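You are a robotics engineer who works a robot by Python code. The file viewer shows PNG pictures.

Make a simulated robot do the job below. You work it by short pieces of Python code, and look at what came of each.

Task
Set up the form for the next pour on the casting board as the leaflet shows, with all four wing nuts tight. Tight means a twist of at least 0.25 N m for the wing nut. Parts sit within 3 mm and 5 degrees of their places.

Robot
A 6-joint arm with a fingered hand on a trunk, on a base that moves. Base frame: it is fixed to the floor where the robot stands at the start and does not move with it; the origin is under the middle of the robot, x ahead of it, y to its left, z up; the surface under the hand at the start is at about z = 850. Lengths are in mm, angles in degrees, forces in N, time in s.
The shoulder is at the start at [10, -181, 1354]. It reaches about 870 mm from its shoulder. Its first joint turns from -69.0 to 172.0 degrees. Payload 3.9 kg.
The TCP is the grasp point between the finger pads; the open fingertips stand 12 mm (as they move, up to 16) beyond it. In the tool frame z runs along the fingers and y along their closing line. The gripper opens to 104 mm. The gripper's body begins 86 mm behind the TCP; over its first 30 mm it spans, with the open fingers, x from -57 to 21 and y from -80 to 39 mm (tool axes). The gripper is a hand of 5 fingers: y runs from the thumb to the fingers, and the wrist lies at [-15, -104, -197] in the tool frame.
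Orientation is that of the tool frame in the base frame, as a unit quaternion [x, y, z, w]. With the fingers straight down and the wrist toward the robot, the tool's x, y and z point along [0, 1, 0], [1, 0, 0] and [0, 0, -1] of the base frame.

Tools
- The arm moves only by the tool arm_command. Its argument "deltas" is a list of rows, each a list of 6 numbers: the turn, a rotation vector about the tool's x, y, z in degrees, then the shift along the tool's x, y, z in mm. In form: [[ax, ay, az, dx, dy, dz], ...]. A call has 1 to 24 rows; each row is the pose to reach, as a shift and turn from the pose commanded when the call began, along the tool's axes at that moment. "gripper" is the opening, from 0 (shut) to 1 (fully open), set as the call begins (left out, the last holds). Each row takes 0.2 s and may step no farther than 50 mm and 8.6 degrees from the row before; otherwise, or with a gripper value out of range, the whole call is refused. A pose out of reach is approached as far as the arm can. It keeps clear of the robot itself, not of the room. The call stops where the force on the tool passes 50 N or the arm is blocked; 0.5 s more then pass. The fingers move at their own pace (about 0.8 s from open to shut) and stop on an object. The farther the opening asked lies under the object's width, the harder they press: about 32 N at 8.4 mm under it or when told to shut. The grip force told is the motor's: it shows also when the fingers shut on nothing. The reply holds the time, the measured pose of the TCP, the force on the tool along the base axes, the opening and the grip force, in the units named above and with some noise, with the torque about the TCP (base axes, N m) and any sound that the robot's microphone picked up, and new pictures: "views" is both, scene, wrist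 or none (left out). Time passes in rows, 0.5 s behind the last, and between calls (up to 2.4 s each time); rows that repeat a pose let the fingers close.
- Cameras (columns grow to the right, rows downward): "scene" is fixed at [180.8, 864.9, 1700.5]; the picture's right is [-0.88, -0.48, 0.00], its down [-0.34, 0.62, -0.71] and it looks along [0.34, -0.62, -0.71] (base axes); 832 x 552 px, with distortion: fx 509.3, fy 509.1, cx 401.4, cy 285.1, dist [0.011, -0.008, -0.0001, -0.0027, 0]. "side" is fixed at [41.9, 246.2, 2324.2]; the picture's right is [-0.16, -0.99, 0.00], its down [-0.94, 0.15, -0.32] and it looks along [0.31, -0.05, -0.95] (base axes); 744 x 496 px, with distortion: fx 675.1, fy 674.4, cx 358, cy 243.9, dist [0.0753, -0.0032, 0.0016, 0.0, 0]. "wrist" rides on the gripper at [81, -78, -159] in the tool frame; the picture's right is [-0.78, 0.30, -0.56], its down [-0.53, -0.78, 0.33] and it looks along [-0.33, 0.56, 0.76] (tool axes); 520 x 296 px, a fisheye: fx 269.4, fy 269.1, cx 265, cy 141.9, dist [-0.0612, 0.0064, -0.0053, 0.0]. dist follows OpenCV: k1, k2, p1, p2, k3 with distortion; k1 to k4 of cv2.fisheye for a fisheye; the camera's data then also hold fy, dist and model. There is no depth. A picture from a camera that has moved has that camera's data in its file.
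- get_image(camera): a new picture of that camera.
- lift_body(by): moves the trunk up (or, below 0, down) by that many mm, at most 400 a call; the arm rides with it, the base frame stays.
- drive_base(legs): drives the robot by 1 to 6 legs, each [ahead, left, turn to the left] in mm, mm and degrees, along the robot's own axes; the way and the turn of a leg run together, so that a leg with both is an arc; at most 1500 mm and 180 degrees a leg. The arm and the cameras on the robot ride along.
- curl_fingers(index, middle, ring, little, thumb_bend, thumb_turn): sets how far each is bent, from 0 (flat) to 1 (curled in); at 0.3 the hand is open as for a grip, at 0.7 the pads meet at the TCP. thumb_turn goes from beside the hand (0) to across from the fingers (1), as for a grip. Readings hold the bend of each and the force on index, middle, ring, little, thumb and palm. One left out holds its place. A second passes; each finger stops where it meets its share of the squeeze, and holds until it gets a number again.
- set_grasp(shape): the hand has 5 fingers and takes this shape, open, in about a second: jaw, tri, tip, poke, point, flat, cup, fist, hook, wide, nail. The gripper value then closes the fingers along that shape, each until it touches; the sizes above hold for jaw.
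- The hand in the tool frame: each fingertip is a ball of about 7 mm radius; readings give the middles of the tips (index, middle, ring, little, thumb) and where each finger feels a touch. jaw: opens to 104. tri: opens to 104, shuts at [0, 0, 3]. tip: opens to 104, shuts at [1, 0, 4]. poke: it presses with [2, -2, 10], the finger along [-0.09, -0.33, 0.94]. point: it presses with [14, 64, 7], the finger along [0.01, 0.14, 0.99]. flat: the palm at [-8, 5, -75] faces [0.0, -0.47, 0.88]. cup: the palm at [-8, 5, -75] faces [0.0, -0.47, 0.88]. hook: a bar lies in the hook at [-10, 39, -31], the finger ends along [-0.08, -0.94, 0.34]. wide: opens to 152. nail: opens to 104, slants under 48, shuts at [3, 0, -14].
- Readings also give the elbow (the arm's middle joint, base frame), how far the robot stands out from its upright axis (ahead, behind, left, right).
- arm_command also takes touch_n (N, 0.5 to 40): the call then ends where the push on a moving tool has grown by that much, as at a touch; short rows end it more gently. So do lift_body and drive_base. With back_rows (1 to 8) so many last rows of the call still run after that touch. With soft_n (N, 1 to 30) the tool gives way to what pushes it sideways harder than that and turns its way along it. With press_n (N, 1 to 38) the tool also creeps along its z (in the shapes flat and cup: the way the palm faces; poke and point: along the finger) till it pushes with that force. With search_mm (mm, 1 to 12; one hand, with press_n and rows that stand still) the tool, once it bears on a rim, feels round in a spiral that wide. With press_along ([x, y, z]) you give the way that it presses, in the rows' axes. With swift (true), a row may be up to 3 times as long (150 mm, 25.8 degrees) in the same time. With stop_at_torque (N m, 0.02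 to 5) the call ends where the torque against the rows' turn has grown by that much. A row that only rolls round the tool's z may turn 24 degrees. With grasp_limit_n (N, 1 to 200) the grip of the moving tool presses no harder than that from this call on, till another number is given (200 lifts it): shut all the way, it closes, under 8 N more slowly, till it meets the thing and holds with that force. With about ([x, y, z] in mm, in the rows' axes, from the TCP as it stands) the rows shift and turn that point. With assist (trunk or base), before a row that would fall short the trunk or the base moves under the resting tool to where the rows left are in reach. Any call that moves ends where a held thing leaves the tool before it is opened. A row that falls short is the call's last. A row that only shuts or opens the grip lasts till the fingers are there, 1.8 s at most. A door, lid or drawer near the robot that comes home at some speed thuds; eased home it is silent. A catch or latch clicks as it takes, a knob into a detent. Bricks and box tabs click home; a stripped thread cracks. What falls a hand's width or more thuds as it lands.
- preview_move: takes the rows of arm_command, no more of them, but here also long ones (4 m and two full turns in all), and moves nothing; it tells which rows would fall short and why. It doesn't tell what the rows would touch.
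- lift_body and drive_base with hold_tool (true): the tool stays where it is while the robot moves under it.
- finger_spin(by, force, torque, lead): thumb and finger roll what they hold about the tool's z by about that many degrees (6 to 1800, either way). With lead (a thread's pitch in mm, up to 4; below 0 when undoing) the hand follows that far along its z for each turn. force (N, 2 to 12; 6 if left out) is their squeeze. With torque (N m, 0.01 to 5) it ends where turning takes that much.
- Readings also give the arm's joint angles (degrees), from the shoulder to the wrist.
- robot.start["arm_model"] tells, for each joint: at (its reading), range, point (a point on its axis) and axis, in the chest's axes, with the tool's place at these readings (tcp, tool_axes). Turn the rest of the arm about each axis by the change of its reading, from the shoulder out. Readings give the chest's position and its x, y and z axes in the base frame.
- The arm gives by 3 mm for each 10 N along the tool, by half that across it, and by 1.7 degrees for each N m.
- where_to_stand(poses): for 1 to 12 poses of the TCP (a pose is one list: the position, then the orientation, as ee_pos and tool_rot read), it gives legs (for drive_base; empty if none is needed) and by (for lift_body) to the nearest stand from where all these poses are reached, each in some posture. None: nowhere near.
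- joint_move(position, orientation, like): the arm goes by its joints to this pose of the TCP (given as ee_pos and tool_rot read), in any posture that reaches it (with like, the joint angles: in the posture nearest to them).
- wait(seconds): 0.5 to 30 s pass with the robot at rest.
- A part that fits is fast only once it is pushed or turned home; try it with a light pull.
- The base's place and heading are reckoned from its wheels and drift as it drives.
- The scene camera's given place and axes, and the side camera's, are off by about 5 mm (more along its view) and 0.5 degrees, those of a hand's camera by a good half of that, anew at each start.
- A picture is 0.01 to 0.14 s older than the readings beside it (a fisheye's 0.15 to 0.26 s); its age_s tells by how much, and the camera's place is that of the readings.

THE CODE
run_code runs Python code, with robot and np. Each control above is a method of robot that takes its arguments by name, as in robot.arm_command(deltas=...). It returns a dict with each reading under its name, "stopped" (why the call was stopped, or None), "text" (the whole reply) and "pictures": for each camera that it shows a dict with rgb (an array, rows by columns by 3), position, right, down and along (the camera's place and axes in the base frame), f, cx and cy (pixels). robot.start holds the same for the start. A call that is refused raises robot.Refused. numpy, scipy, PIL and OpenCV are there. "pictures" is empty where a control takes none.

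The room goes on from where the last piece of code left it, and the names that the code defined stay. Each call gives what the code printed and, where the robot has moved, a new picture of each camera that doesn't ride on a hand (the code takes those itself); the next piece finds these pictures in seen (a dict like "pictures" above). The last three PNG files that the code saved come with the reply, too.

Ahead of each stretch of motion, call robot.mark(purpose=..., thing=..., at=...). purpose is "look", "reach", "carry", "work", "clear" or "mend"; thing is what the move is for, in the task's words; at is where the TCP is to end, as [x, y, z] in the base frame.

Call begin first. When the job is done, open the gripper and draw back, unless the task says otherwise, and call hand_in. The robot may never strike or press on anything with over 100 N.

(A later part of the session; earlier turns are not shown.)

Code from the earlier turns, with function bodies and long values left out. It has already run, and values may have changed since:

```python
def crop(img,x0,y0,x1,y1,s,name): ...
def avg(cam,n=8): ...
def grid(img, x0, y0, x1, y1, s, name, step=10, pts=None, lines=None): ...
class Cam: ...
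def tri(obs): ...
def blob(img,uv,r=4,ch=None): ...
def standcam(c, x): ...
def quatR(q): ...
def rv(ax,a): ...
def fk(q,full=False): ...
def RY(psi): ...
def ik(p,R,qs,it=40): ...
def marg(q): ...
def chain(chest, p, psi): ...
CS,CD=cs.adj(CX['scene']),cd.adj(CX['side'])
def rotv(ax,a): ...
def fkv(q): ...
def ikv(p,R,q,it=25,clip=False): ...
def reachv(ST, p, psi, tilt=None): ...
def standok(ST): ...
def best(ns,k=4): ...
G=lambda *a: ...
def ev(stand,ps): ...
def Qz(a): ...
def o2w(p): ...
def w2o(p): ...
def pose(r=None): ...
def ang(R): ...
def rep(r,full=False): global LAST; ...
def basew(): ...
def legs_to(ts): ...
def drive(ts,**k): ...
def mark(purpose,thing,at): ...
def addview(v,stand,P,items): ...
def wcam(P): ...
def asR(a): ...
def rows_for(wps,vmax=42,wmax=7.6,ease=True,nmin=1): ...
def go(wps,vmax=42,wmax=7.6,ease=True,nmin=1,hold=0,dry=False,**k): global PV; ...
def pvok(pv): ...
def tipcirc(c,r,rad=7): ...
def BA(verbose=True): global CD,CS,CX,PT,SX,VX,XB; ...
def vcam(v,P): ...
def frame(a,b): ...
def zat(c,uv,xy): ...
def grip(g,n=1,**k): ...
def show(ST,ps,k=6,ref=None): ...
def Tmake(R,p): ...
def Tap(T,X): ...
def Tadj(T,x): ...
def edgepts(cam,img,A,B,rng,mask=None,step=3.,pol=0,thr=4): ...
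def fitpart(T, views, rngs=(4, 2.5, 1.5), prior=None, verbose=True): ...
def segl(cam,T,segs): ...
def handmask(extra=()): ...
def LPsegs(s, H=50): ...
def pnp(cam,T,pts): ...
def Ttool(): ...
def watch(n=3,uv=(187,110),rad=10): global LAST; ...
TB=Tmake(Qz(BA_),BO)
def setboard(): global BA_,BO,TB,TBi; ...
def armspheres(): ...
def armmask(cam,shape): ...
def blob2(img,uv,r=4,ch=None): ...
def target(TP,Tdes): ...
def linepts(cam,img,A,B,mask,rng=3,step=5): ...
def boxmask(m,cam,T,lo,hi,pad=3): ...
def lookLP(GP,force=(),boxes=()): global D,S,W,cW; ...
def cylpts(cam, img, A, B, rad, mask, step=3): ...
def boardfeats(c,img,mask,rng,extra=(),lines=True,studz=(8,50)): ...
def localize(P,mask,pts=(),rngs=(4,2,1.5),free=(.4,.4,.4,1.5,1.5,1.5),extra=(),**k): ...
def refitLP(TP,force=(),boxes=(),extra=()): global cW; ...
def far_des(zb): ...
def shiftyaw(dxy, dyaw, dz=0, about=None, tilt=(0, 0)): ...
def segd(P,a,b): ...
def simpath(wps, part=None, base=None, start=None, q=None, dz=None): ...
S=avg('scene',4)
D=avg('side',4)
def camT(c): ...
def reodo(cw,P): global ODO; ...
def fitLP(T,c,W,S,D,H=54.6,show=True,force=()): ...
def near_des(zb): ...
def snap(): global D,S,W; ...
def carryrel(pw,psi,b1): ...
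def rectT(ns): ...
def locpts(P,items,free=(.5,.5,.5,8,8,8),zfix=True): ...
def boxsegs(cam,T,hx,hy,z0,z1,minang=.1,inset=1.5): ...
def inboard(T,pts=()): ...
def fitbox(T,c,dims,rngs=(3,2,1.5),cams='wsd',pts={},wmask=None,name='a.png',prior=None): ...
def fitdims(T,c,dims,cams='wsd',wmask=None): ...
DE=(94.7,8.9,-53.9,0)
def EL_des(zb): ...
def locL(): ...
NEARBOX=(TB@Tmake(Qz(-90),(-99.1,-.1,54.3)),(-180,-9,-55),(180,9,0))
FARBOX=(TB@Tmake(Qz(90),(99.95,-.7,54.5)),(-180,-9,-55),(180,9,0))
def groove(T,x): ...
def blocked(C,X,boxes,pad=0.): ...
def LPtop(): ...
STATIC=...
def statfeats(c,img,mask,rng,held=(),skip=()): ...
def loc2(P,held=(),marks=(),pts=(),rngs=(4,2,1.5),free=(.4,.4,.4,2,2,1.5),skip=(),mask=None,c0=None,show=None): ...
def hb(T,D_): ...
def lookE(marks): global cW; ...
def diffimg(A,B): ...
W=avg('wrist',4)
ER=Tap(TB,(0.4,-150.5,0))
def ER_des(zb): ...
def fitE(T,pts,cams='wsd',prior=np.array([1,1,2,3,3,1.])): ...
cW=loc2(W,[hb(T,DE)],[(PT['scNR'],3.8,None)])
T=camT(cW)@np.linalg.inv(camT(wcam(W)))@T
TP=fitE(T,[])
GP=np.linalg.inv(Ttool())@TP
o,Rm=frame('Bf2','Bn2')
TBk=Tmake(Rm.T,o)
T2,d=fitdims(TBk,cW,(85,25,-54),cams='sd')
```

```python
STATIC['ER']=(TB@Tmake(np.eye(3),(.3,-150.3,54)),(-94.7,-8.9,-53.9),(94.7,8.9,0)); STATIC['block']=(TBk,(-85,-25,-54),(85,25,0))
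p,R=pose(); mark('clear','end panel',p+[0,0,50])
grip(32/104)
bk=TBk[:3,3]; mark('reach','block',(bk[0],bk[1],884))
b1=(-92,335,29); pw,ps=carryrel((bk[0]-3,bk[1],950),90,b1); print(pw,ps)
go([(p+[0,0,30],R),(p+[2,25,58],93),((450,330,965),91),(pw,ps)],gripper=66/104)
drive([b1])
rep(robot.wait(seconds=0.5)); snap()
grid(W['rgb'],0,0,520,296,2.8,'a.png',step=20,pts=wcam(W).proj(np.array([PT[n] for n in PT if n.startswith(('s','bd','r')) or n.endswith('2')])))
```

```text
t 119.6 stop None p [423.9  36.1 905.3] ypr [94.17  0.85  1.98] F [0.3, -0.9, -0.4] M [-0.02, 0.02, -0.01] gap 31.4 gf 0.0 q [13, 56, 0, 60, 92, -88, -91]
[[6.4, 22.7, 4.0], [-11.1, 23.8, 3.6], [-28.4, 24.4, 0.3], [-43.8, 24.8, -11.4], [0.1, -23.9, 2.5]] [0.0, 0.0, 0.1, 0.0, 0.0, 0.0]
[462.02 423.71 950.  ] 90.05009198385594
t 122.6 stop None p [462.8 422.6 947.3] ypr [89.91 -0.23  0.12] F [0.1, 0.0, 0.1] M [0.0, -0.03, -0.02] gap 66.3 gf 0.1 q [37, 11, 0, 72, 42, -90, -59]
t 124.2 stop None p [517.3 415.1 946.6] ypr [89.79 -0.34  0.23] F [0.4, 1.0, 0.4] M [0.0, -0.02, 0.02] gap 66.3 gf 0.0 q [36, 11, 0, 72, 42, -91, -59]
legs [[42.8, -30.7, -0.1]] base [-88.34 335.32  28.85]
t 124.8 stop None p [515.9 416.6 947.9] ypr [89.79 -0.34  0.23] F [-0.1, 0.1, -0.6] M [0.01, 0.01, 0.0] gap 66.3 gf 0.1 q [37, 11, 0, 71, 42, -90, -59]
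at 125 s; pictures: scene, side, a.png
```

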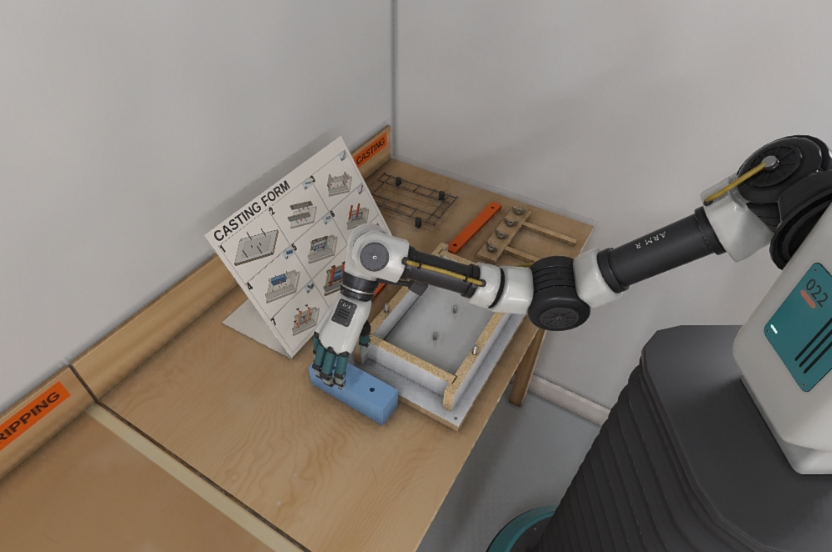

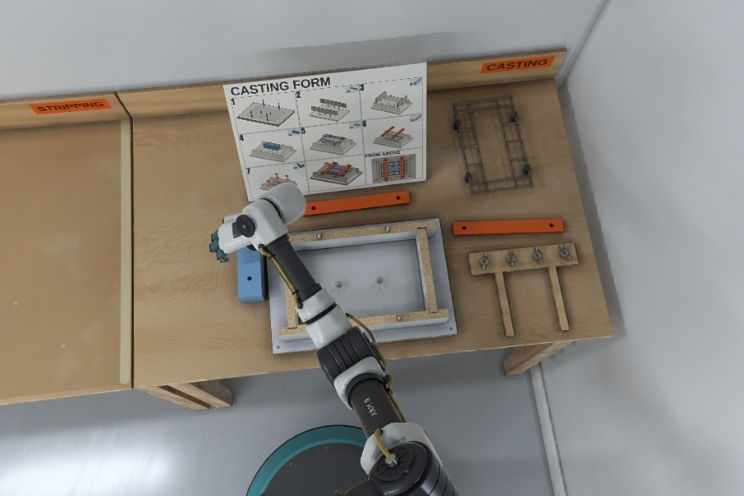

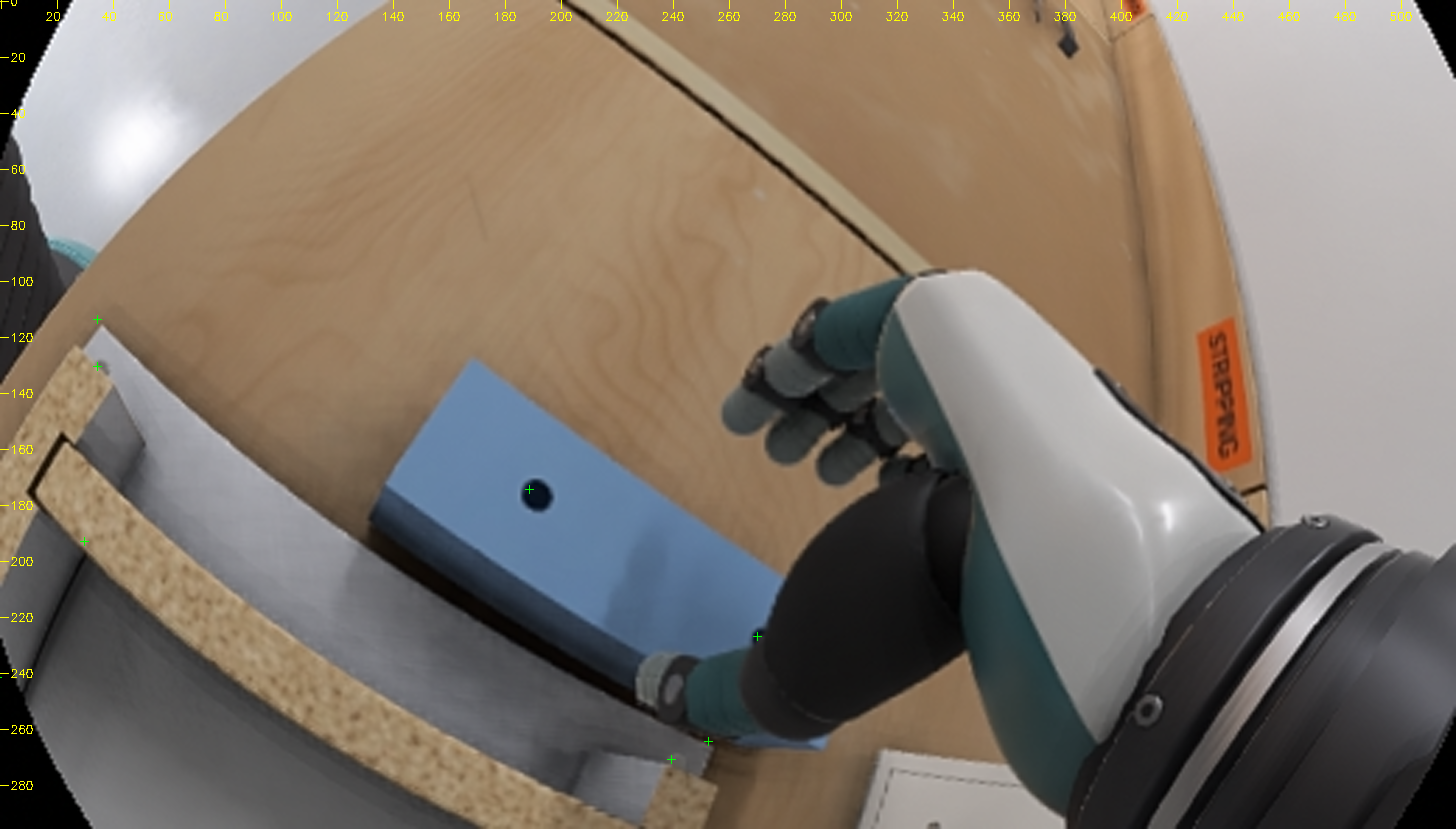

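```python
MB=[(PT['Bn2'],5.2,None)]
cW=loc2(W,[],MB,rngs=(5,3,1.5),free=(.5,.5,.5,5,5,3)); reodo(cW,W); print(pose()[0],ang(pose()[1]))
r=go([((bk[0]-2,bk[1]+1,925),89.5),((bk[0]-2,bk[1]+1,884),89.5)],vmax=22)
r=grip(0,3,grasp_limit_n=14)
W=avg('wrist',4); grid(W['rgb'],0,0,520,296,2.8,'a.png',step=20)
```

```text
loc n 263 adj [-0.75 -0.35  0.03 -3.73  0.99 -1.15] med 0.53 pts [array([ 0.02, -0.24])]
ODO [-6.26 -8.21 -0.23] dz -0.39
[512.86 416.71 947.9 ] [90.11 -0.34  0.23]
t 126.2 stop None p [517.2 416.5 884.2] ypr [89.65 -0.   -0.23] F [0.1, 0.2, -0.1] M [0.03, -0.01, 0.02] gap 66.3 gf 0.1 q [37, 10, 0, 59, 41, -81, -66]
t 128.2 stop None p [517.2 416.2 883.8] ypr [89.77 -0.12 -0.34] F [0.4, -0.5, -0.1] M [-0.07, 0.0, 0.06] gap 43.2 gf 13.8 q [37, 10, 0, 59, 41, -81, -66]
[[5.9, 26.8, 3.9], [-11.6, 25.7, 3.9], [-26.7, 23.5, -0.4], [-42.2, 39.4, -11.2], [1.3, -33.9, 3.2]] [7.2, 4.5, 2.4, 0.1, 14.4, 0.0]
at 128 s; pictures: scene, side, a.png
```

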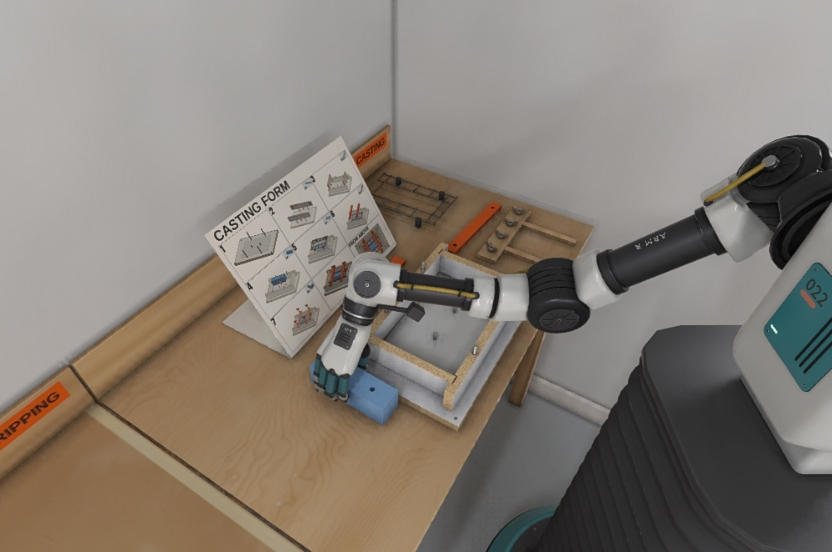

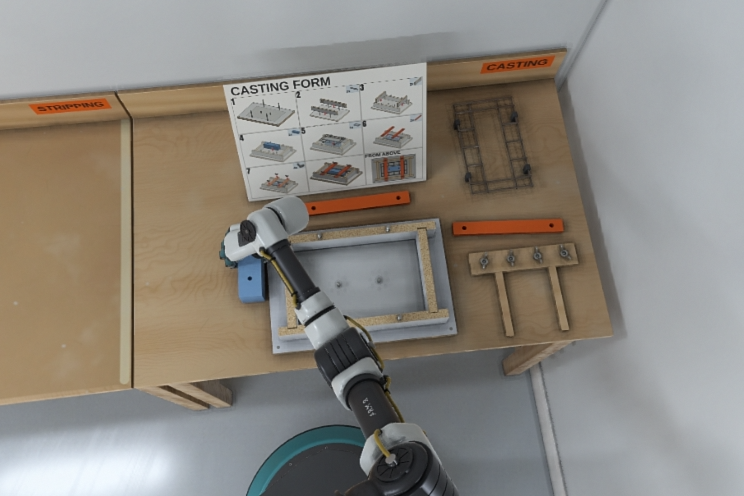

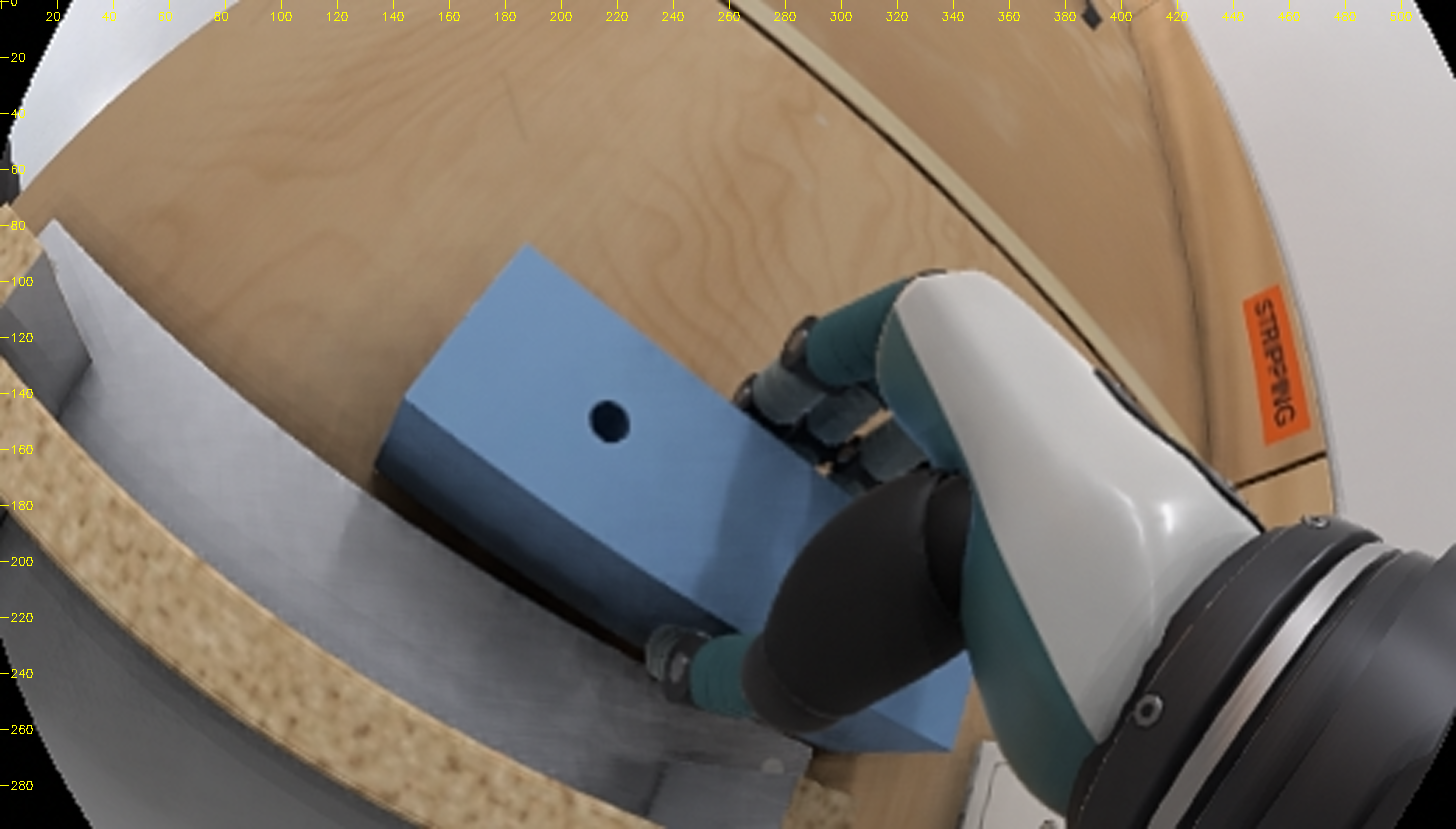

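```python
del STATIC['block']
CC=Tap(TB,(0,0,0)); mark('carry','block',(CC[0],CC[1],903))
p,R=pose()
r=go([((p[0],p[1]+2,935),R),((p[0]-10,p[1]-5,985),84),((465,310,1000),48),((CC[0]+4,CC[1]+8,992),8),((CC[0]+3,CC[1],962),1.5),((CC[0]+3,CC[1],940),1.5)],vmax=42,wmax=7.8,hold=1); print(r['fingertips'],r['finger forces'])
rep(robot.wait(seconds=0.5)); snap()
grid(W['rgb'],0,0,520,296,2.8,'a.png',step=20)
grid(S['rgb'],345,240,545,420,6,'b.png'); grid(D['rgb'],270,215,460,345,7,'c.png')
```

```text
t 132.7 stop None p [433.9 187.3 940.6] ypr [1.22 0.24 0.08] F [0.6, -0.3, -3.0] M [0.0, -0.02, 0.0] gap 41.9 gf 13.6 q [-10, 30, 0, 118, 6, -76, 42]
[[5.9, 26.8, 3.9], [-11.6, 25.7, 3.9], [-28.1, 25.8, 0.2], [-43.0, 25.2, -12.0], [-0.3, -33.2, 3.6]] [7.2, 4.7, 2.5, 0.0, 14.2, 0.0]
t 133.2 stop None p [433.8 187.3 940.6] ypr [1.22 0.24 0.08] F [-0.1, 0.9, -3.6] M [-0.02, -0.02, -0.01] gap 41.8 gf 14.5 q [-10, 30, 0, 118, 6, -76, 42]
at 133 s; pictures: scene, side, a.png, b.png, c.png
```

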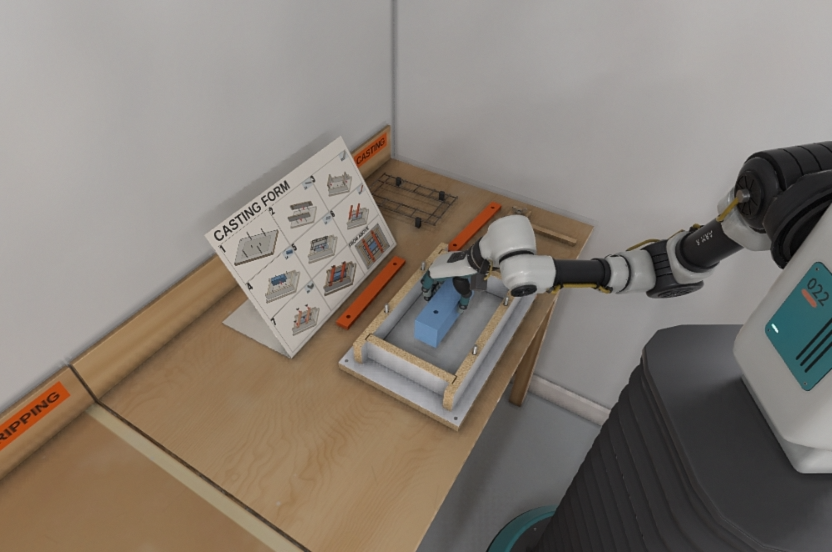

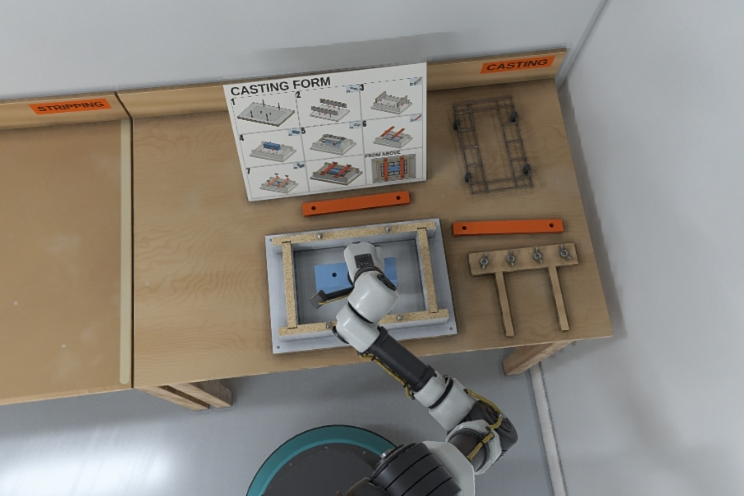

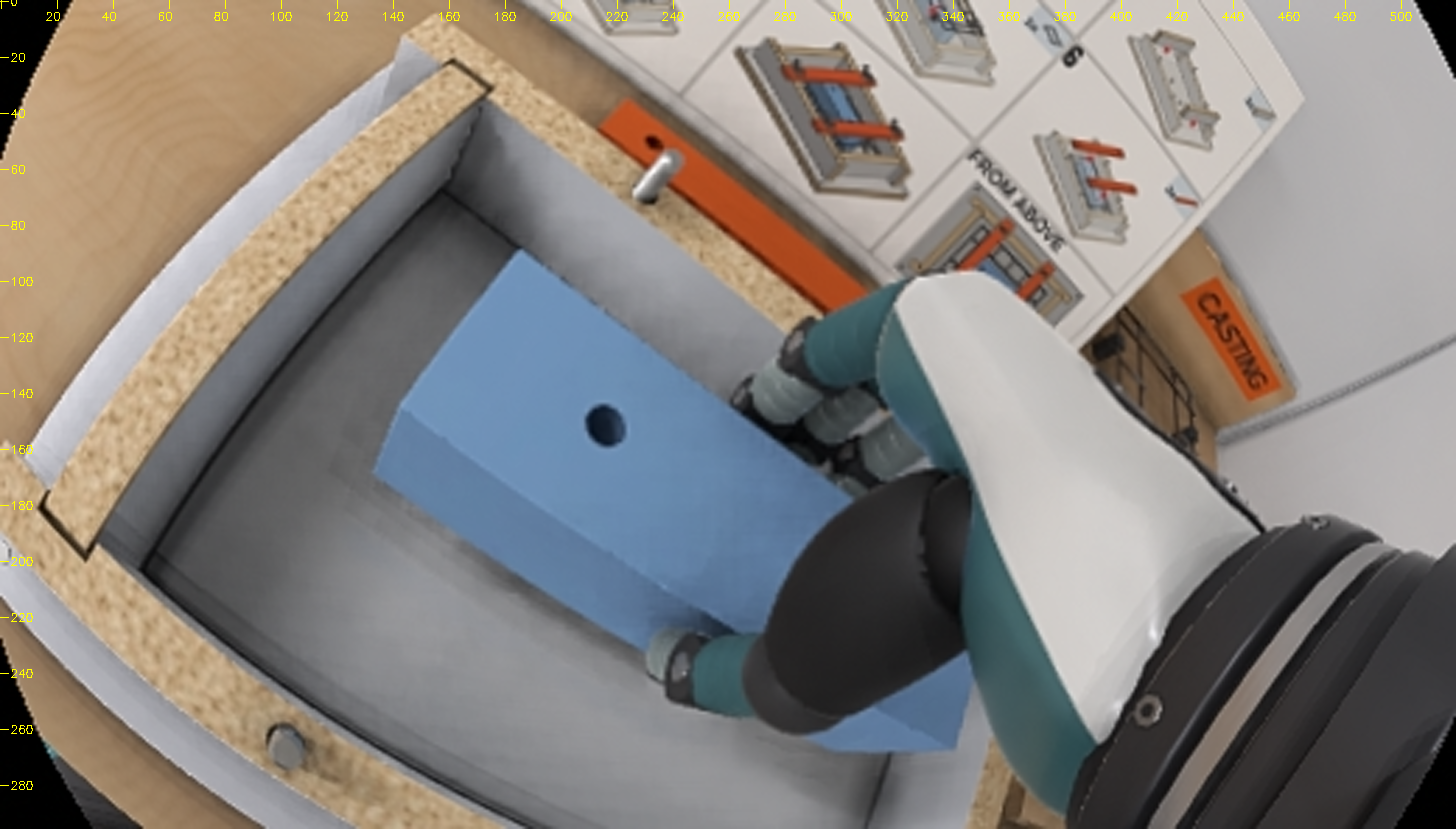

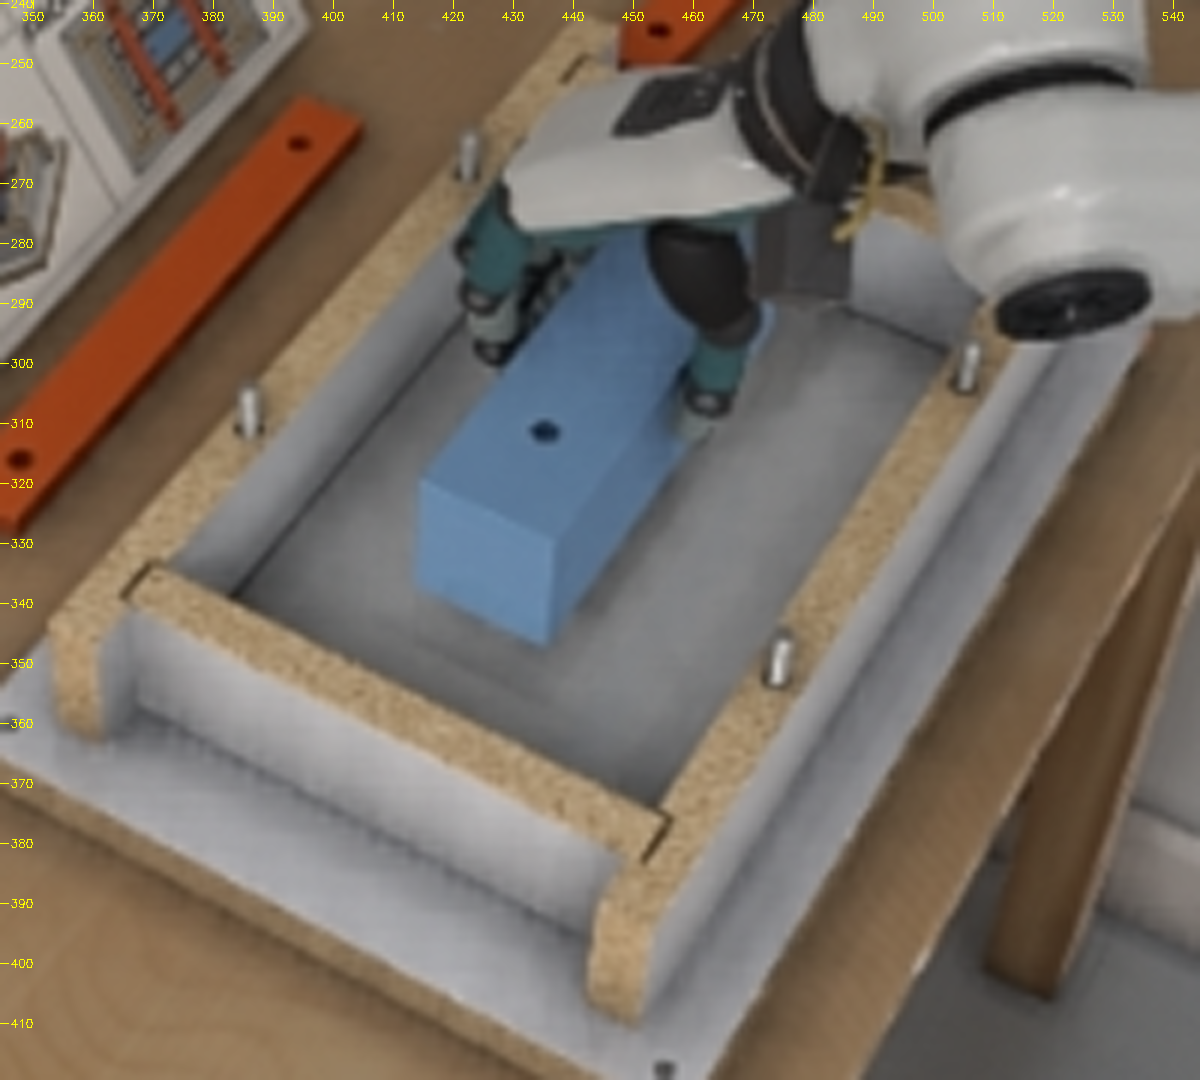

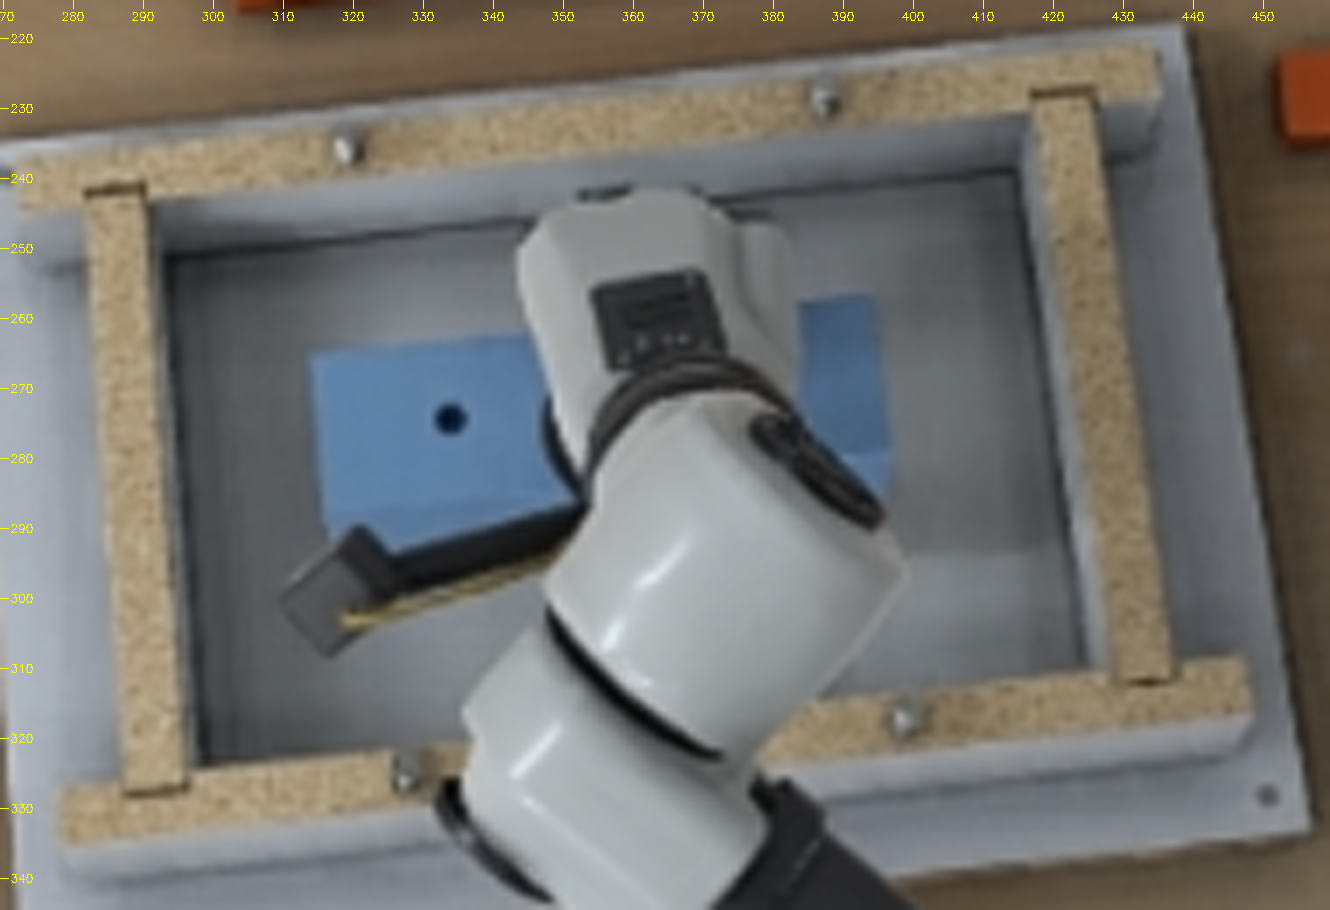

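```python
DB=(85,25,-54,0)
def hmB(): return handmask([[(226,222),(270,222),(300,268),(226,262)],[(258,130),(290,105),(300,175),(262,150)]])
G0=Tmake(np.diag([-1.,1,-1]),[0,-3,-17])
def lookB(first=False):
    global cW
    c=wcam(W)
    if first:
        pts=[((-85,25,0),(185.3,88.3)),((-85,-25,0),(142.5,144.5)),((-45,0,0),(216,151.6)),((-85,-25,-54),(133,167.5)),((85,-25,0),(341,267))]
        T,e=pnp(c,Ttool()@G0,pts); print(e)
    else: T=Ttool()@GP
    cW=loc2(W,[hb(T,DB)],[(PT['b1L'],4.8,0)],mask=hmB(),skip=('lines',),rngs=(5,2.5,1.5))
    T=camT(cW)@np.linalg.inv(camT(c))@T; X=(-45,0,0)
    pts={'w':[(X,blob2(W['rgb'],cW.proj(Tap(T,X)),10.5),.15)],'s':[(X,blob2(S['rgb'],CS.proj(Tap(T,X)),3.6),.1)],'d':[(X,blob2(D['rgb'],CD.proj(Tap(T,X)),3.4),.07)]}
    T=fitbox(T,cW,DB,pts=pts,wmask=hmB()); inboard(T,[(45,0,-54),(-45,0,-54)]); print('tri',Tap(TBi,tri([(CS,pts['s'][0][1]),(CD,pts['d'][0][1])])[0]),Tap(TBi@T,X))
    return T
TP=lookB(True); reodo(cW,W)
T2,d=fitdims(TP,cW,DB,wmask=hmB()); inboard(T2,[(45,0,-d[2]),(-45,0,-d[2])])
print(Tap(TBi,[PT['pL'],PT['pR']]))
grid(W['rgb'],110,70,370,296,5.5,'a.png',lines=segl(cW,TP,boxsegs(cW,TP,*DB)))
```

```text
[ 0.31 -0.33 -0.37 -0.02  0.05 -0.14  0.28  0.58 -0.28 -0.05]
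loc n 301 adj [ 0.23  0.67  0.06 -0.21 -2.75  1.59] med 0.34 pts [array([ 1.26, -0.39])]
fit n 219 med 0.44 sd [0.08 0.11 0.06 0.05 0.07 0.14]
[array([0.03, 0.08])]
[array([-0.69, -0.29])]
[array([ 0.11, -0.86])]
in board [ 1.82  6.3  89.94] x [0.0107, -0.9999, 0.0046] z [0.0088, 0.0047, 1.0] [[1.82, -38.94, 36.15], [0.86, 51.05, 35.74]]
tri [-0.54 51.72 90.29] [ 1.34 51.3  89.73]
ODO [-4.72 -5.79 -0.08] dz -1.72
dims [84.16 24.51 54.56] med 0.41 sd [0.13 0.14 0.06 0.23 0.15 0.27 0.22 0.07 0.4 ]
in board [ 0.73  6.99 91.69] x [0.0102, -0.9999, 0.0034] z [0.0023, 0.0034, 1.0] [[1.06, -38.2, 37.28], [0.15, 51.8, 36.98]]
[[  0.05  45.11  19.09]
 [ -0.5  -44.83  19.09]]
at 133 s; pictures: a.png
```

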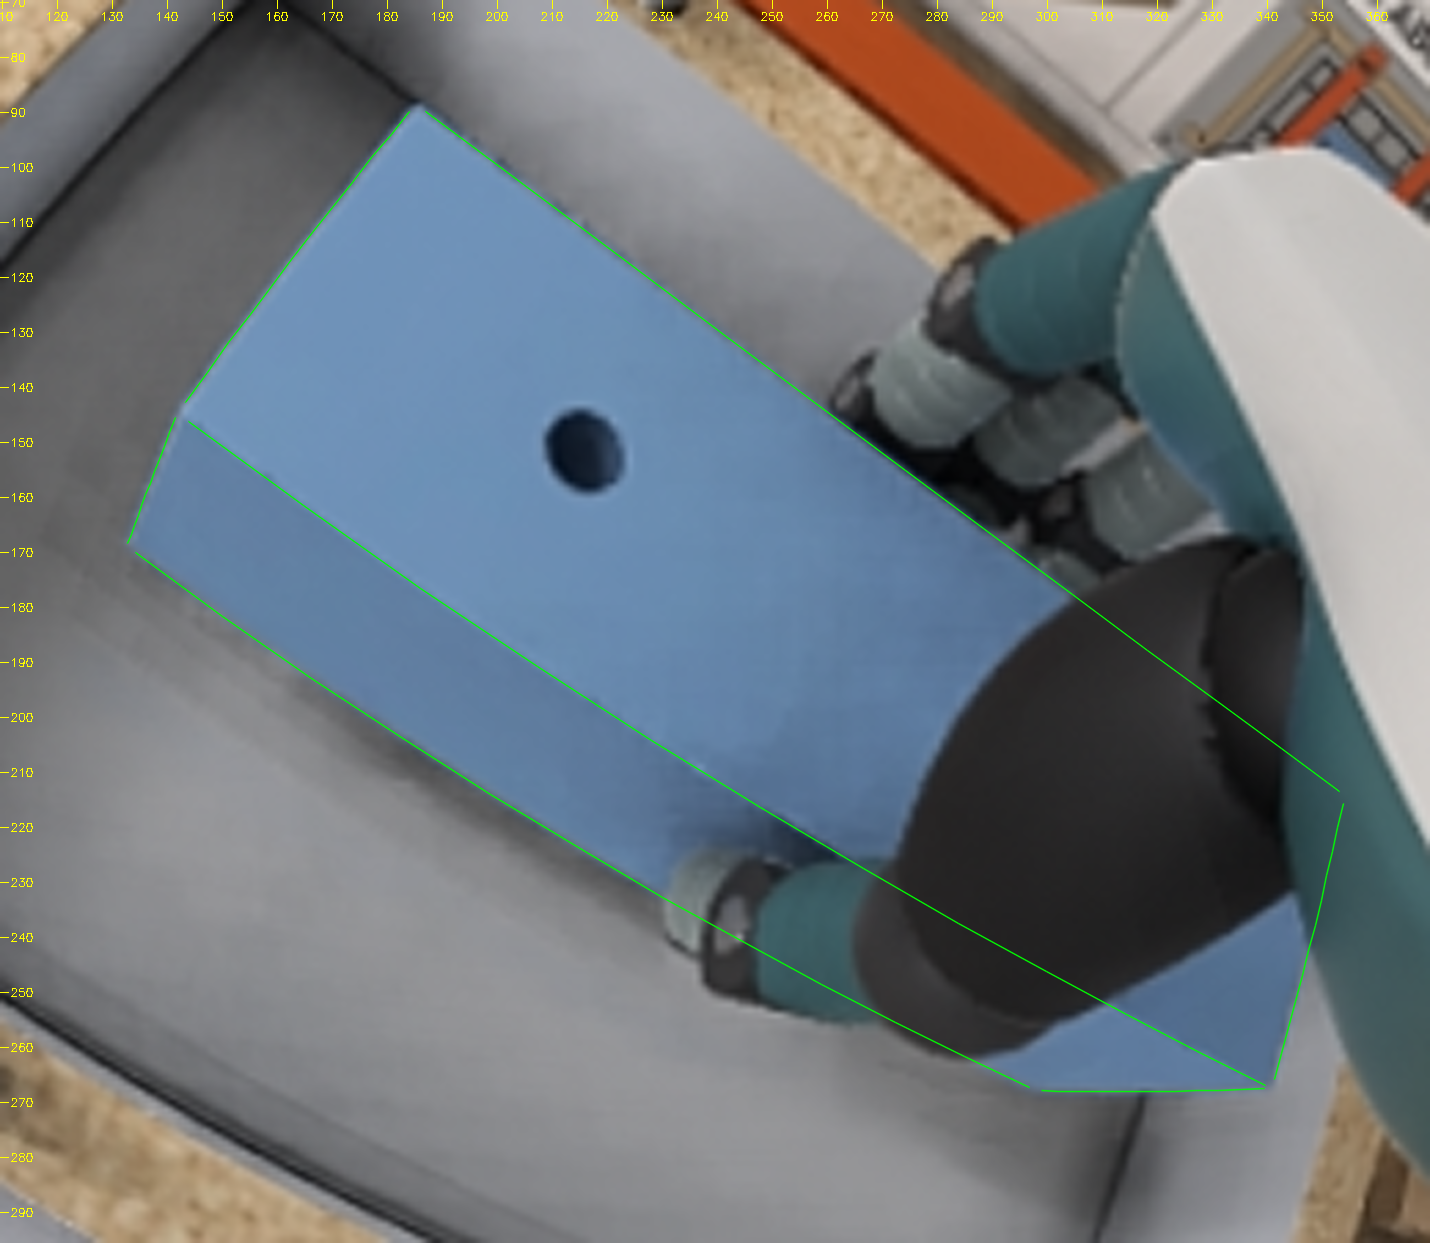

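```python
def refit_static(names,held=()):
    for nm in names:
        T0,lo,hi=STATIC[nm]; vs=[]
        for cam,im in[(CS,S),(CD,D)]:
            m=armmask(cam,im['rgb'].shape)
            for h in held: m=boxmask(m,cam,*h,1)
            segs=[s for s in LPtop() if s[0][2]==0] if nm in('near','far') else [s for s in boxsegs(cam,T0,hi[0],hi[1],lo[2],hi[2],inset=8) if s[0][2]==0 and s[1][2]==0 and s[0][1]==s[1][1]]
            vs.append(dict(cam=cam,img=im['rgb'],mask=m,segs=segs))
        Tq=fitpart(T0,vs,rngs=(1.5,1.5),prior=np.array([.01,.01,1,1,2,.05])); print(nm,end=' '); inboard(Tq); STATIC[nm]=(Tq,lo,hi)
refit_static(['near','far','EL','ER'],[hb(TP,DB)])
grid(W['rgb'],85,250,120,282,20,'a.png',step=5,pts=[cW.proj(Tap(TB,(-99.75,75,75)))]); grid(W['rgb'],220,42,255,77,20,'b.png',step=5,pts=[cW.proj(Tap(TB,(99.75,75,75))),cW.proj(PT['b1L'])])
```

```text
fit n 124 med 0.26 sd [0.01 0.01 0.05 0.4  0.1  0.05]
near in board [-99.62   0.37  54.3 ] x [0.0043, -1.0, -0.0] z [0.0, -0.0, 1.0] []
fit n 90 med 0.22 sd [0.01 0.01 0.08 0.51 0.14 0.05]
far in board [100.11  -0.49  54.5 ] x [0.0013, 1.0, -0.0] z [-0.0, 0.0, 1.0] []
fit n 108 med 0.22 sd [0.01 0.01 0.11 1.   0.1  0.05]
EL in board [  0.3  150.54  53.99] x [1.0, -0.0066, 0.0] z [-0.0, -0.0, 1.0] []
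fit n 36 med 0.18 sd [0.01 0.01 0.19 1.   0.17 0.05]
ER in board [   0.3  -149.17   54.  ] x [1.0, -0.0065, 0.0] z [-0.0, 0.0, 1.0] []
at 133 s; pictures: a.png, b.png
```

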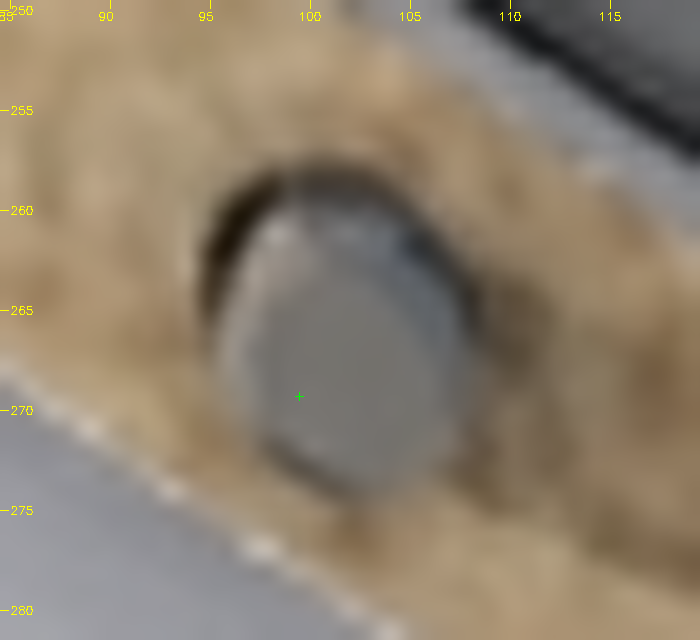

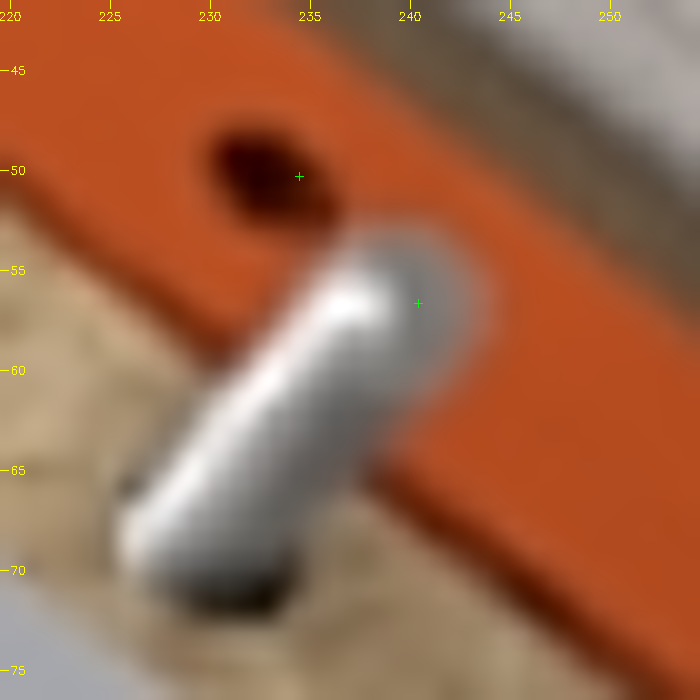

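```python
def lookB(T,pts0):
    global cW
    c=wcam(W)
    cW=loc2(W,[hb(T,DB)],[],pts=pts0,mask=hmB(),skip=('lines',),rngs=(3,2,1.5),show='a.png')
    X=(-45,0,0)
    T=camT(cW)@np.linalg.inv(camT(c))@Ttool()@GP
    pts={'w':[(X,blob2(W['rgb'],cW.proj(Tap(T,X)),10.5),.15)],'s':[(X,blob2(S['rgb'],CS.proj(Tap(T,X)),3.6),.1)],'d':[(X,blob2(D['rgb'],CD.proj(Tap(T,X)),3.4),.07)]}
    T=fitbox(T,cW,DB,pts=pts,wmask=hmB()); inboard(T,[(45,0,-54),(-45,0,-54)]); print('tri',Tap(TBi,tri([(CS,pts['s'][0][1]),(CD,pts['d'][0][1])])[0]),Tap(TBi@T,X))
    return T
GP=np.linalg.inv(Ttool())@TP
pts0=[(Tap(TB,(-99.75,75,75)),np.array([102.,268.2]),.06),(Tap(TB,(99.75,75,75)),np.array([240.2,56.8]),.1),(PT['b1L'],np.array([233.2,50.6]),.1)]
TP=lookB(TP,pts0); reodo(cW,W)
```

```text
loc n 316 adj [ 0.32 -0.03 -0.22 -1.26  0.04 -0.58] med 0.34 pts [array([0.03, 0.53]), array([-0.03,  0.01]), array([ 0.05, -0.14])]
fit n 216 med 0.32 sd [0.08 0.11 0.05 0.05 0.07 0.14]
[array([0.08, 0.1 ])]
[array([-0.13, -0.08])]
[array([-0.15, -0.24])]
in board [-0.01  6.96 91.14] x [0.0046, -0.9999, 0.0109] z [0.0009, 0.0109, 0.9999] [[0.15, -38.62, 37.63], [-0.26, 51.37, 36.65]]
tri [-0.54 51.72 90.29] [-0.22 51.96 90.65]
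ODO [-6.37 -4.89 -0.43] dz -0.49
at 133 s; pictures: a.png
```

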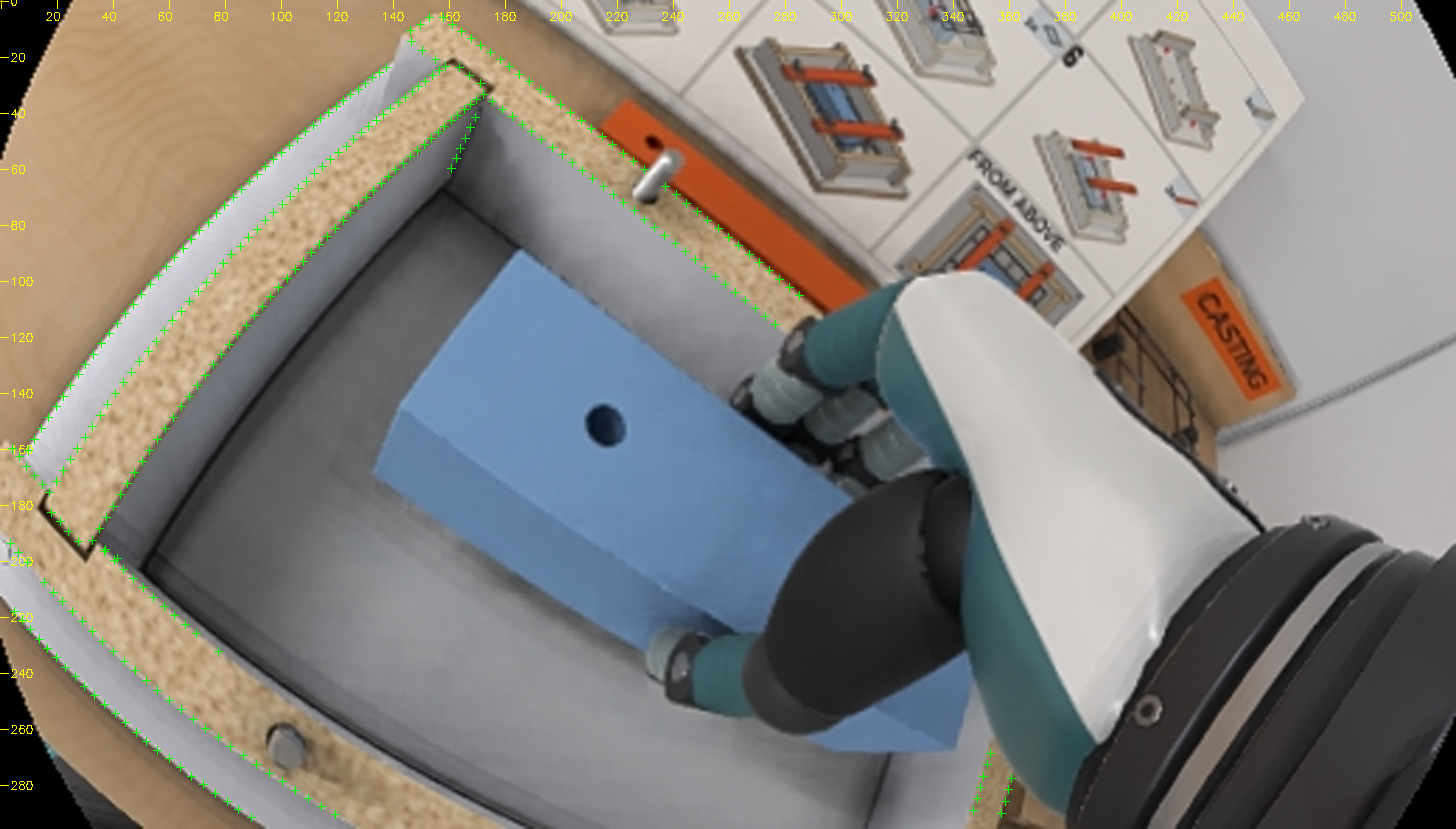

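```python
GP=np.linalg.inv(Ttool())@TP
def B_des(zb): return TB@Tmake(Qz(-90),(0,0.1,zb+54))
go([target(TP,B_des(24))],vmax=5,wmax=1,hold=3)
snap(); T=Ttool()@GP; X=(-45,0,0)
def fixB(T):
    pts={'s':[(X,blob2(S['rgb'],CS.proj(Tap(T,X)),3.6),.05)],'d':[(X,blob2(D['rgb'],CD.proj(Tap(T,X)),3.4),.04)]}
    T=fitbox(T,None,DB,pts=pts,cams='sd',prior=np.array([.15,.15,.5,3,3,1])); inboard(T,[(45,0,-54),(-45,0,-54)]); return T
inboard(T,[(45,0,-54),(-45,0,-54)]); TP=fixB(T); print(blob2(W['rgb'],(216,151.6),10.5))
c=wcam(W); grid(W['rgb'],0,0,370,296,4,'a.png',step=20,pts=c.proj(Tap(TB,[(-99.75,75,75),(99.75,75,75)])),lines=segl(c,T,boxsegs(c,T,*DB)))
```

```text
t 134.9 stop None p [432.5 183.5 927.5] ypr [0.54 0.73 0.24] F [0.7, -0.6, -2.0] M [0.0, 0.01, -0.02] gap 41.8 gf 13.7 q [-12, 32, 0, 117, 7, -73, 44]
in board [-0.72 -0.21 78.06] x [-0.0038, -1.0, 0.0026] z [0.0043, 0.0026, 1.0] [[-1.12, -45.35, 24.17], [-0.78, 44.65, 23.94]]
fit n 63 med 0.26 sd [0.14 0.15 0.26 0.08 0.24 0.27]
[array([ 0.02, -0.05])]
[array([-0.01,  0.  ])]
in board [-1.28 -1.87 78.26] x [0.0026, -1.0, 0.0002] z [0.0049, 0.0002, 1.0] [[-1.42, -46.88, 24.27], [-1.66, 43.12, 24.25]]
[215.61 151.64]
at 135 s; pictures: scene, side, a.png
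```

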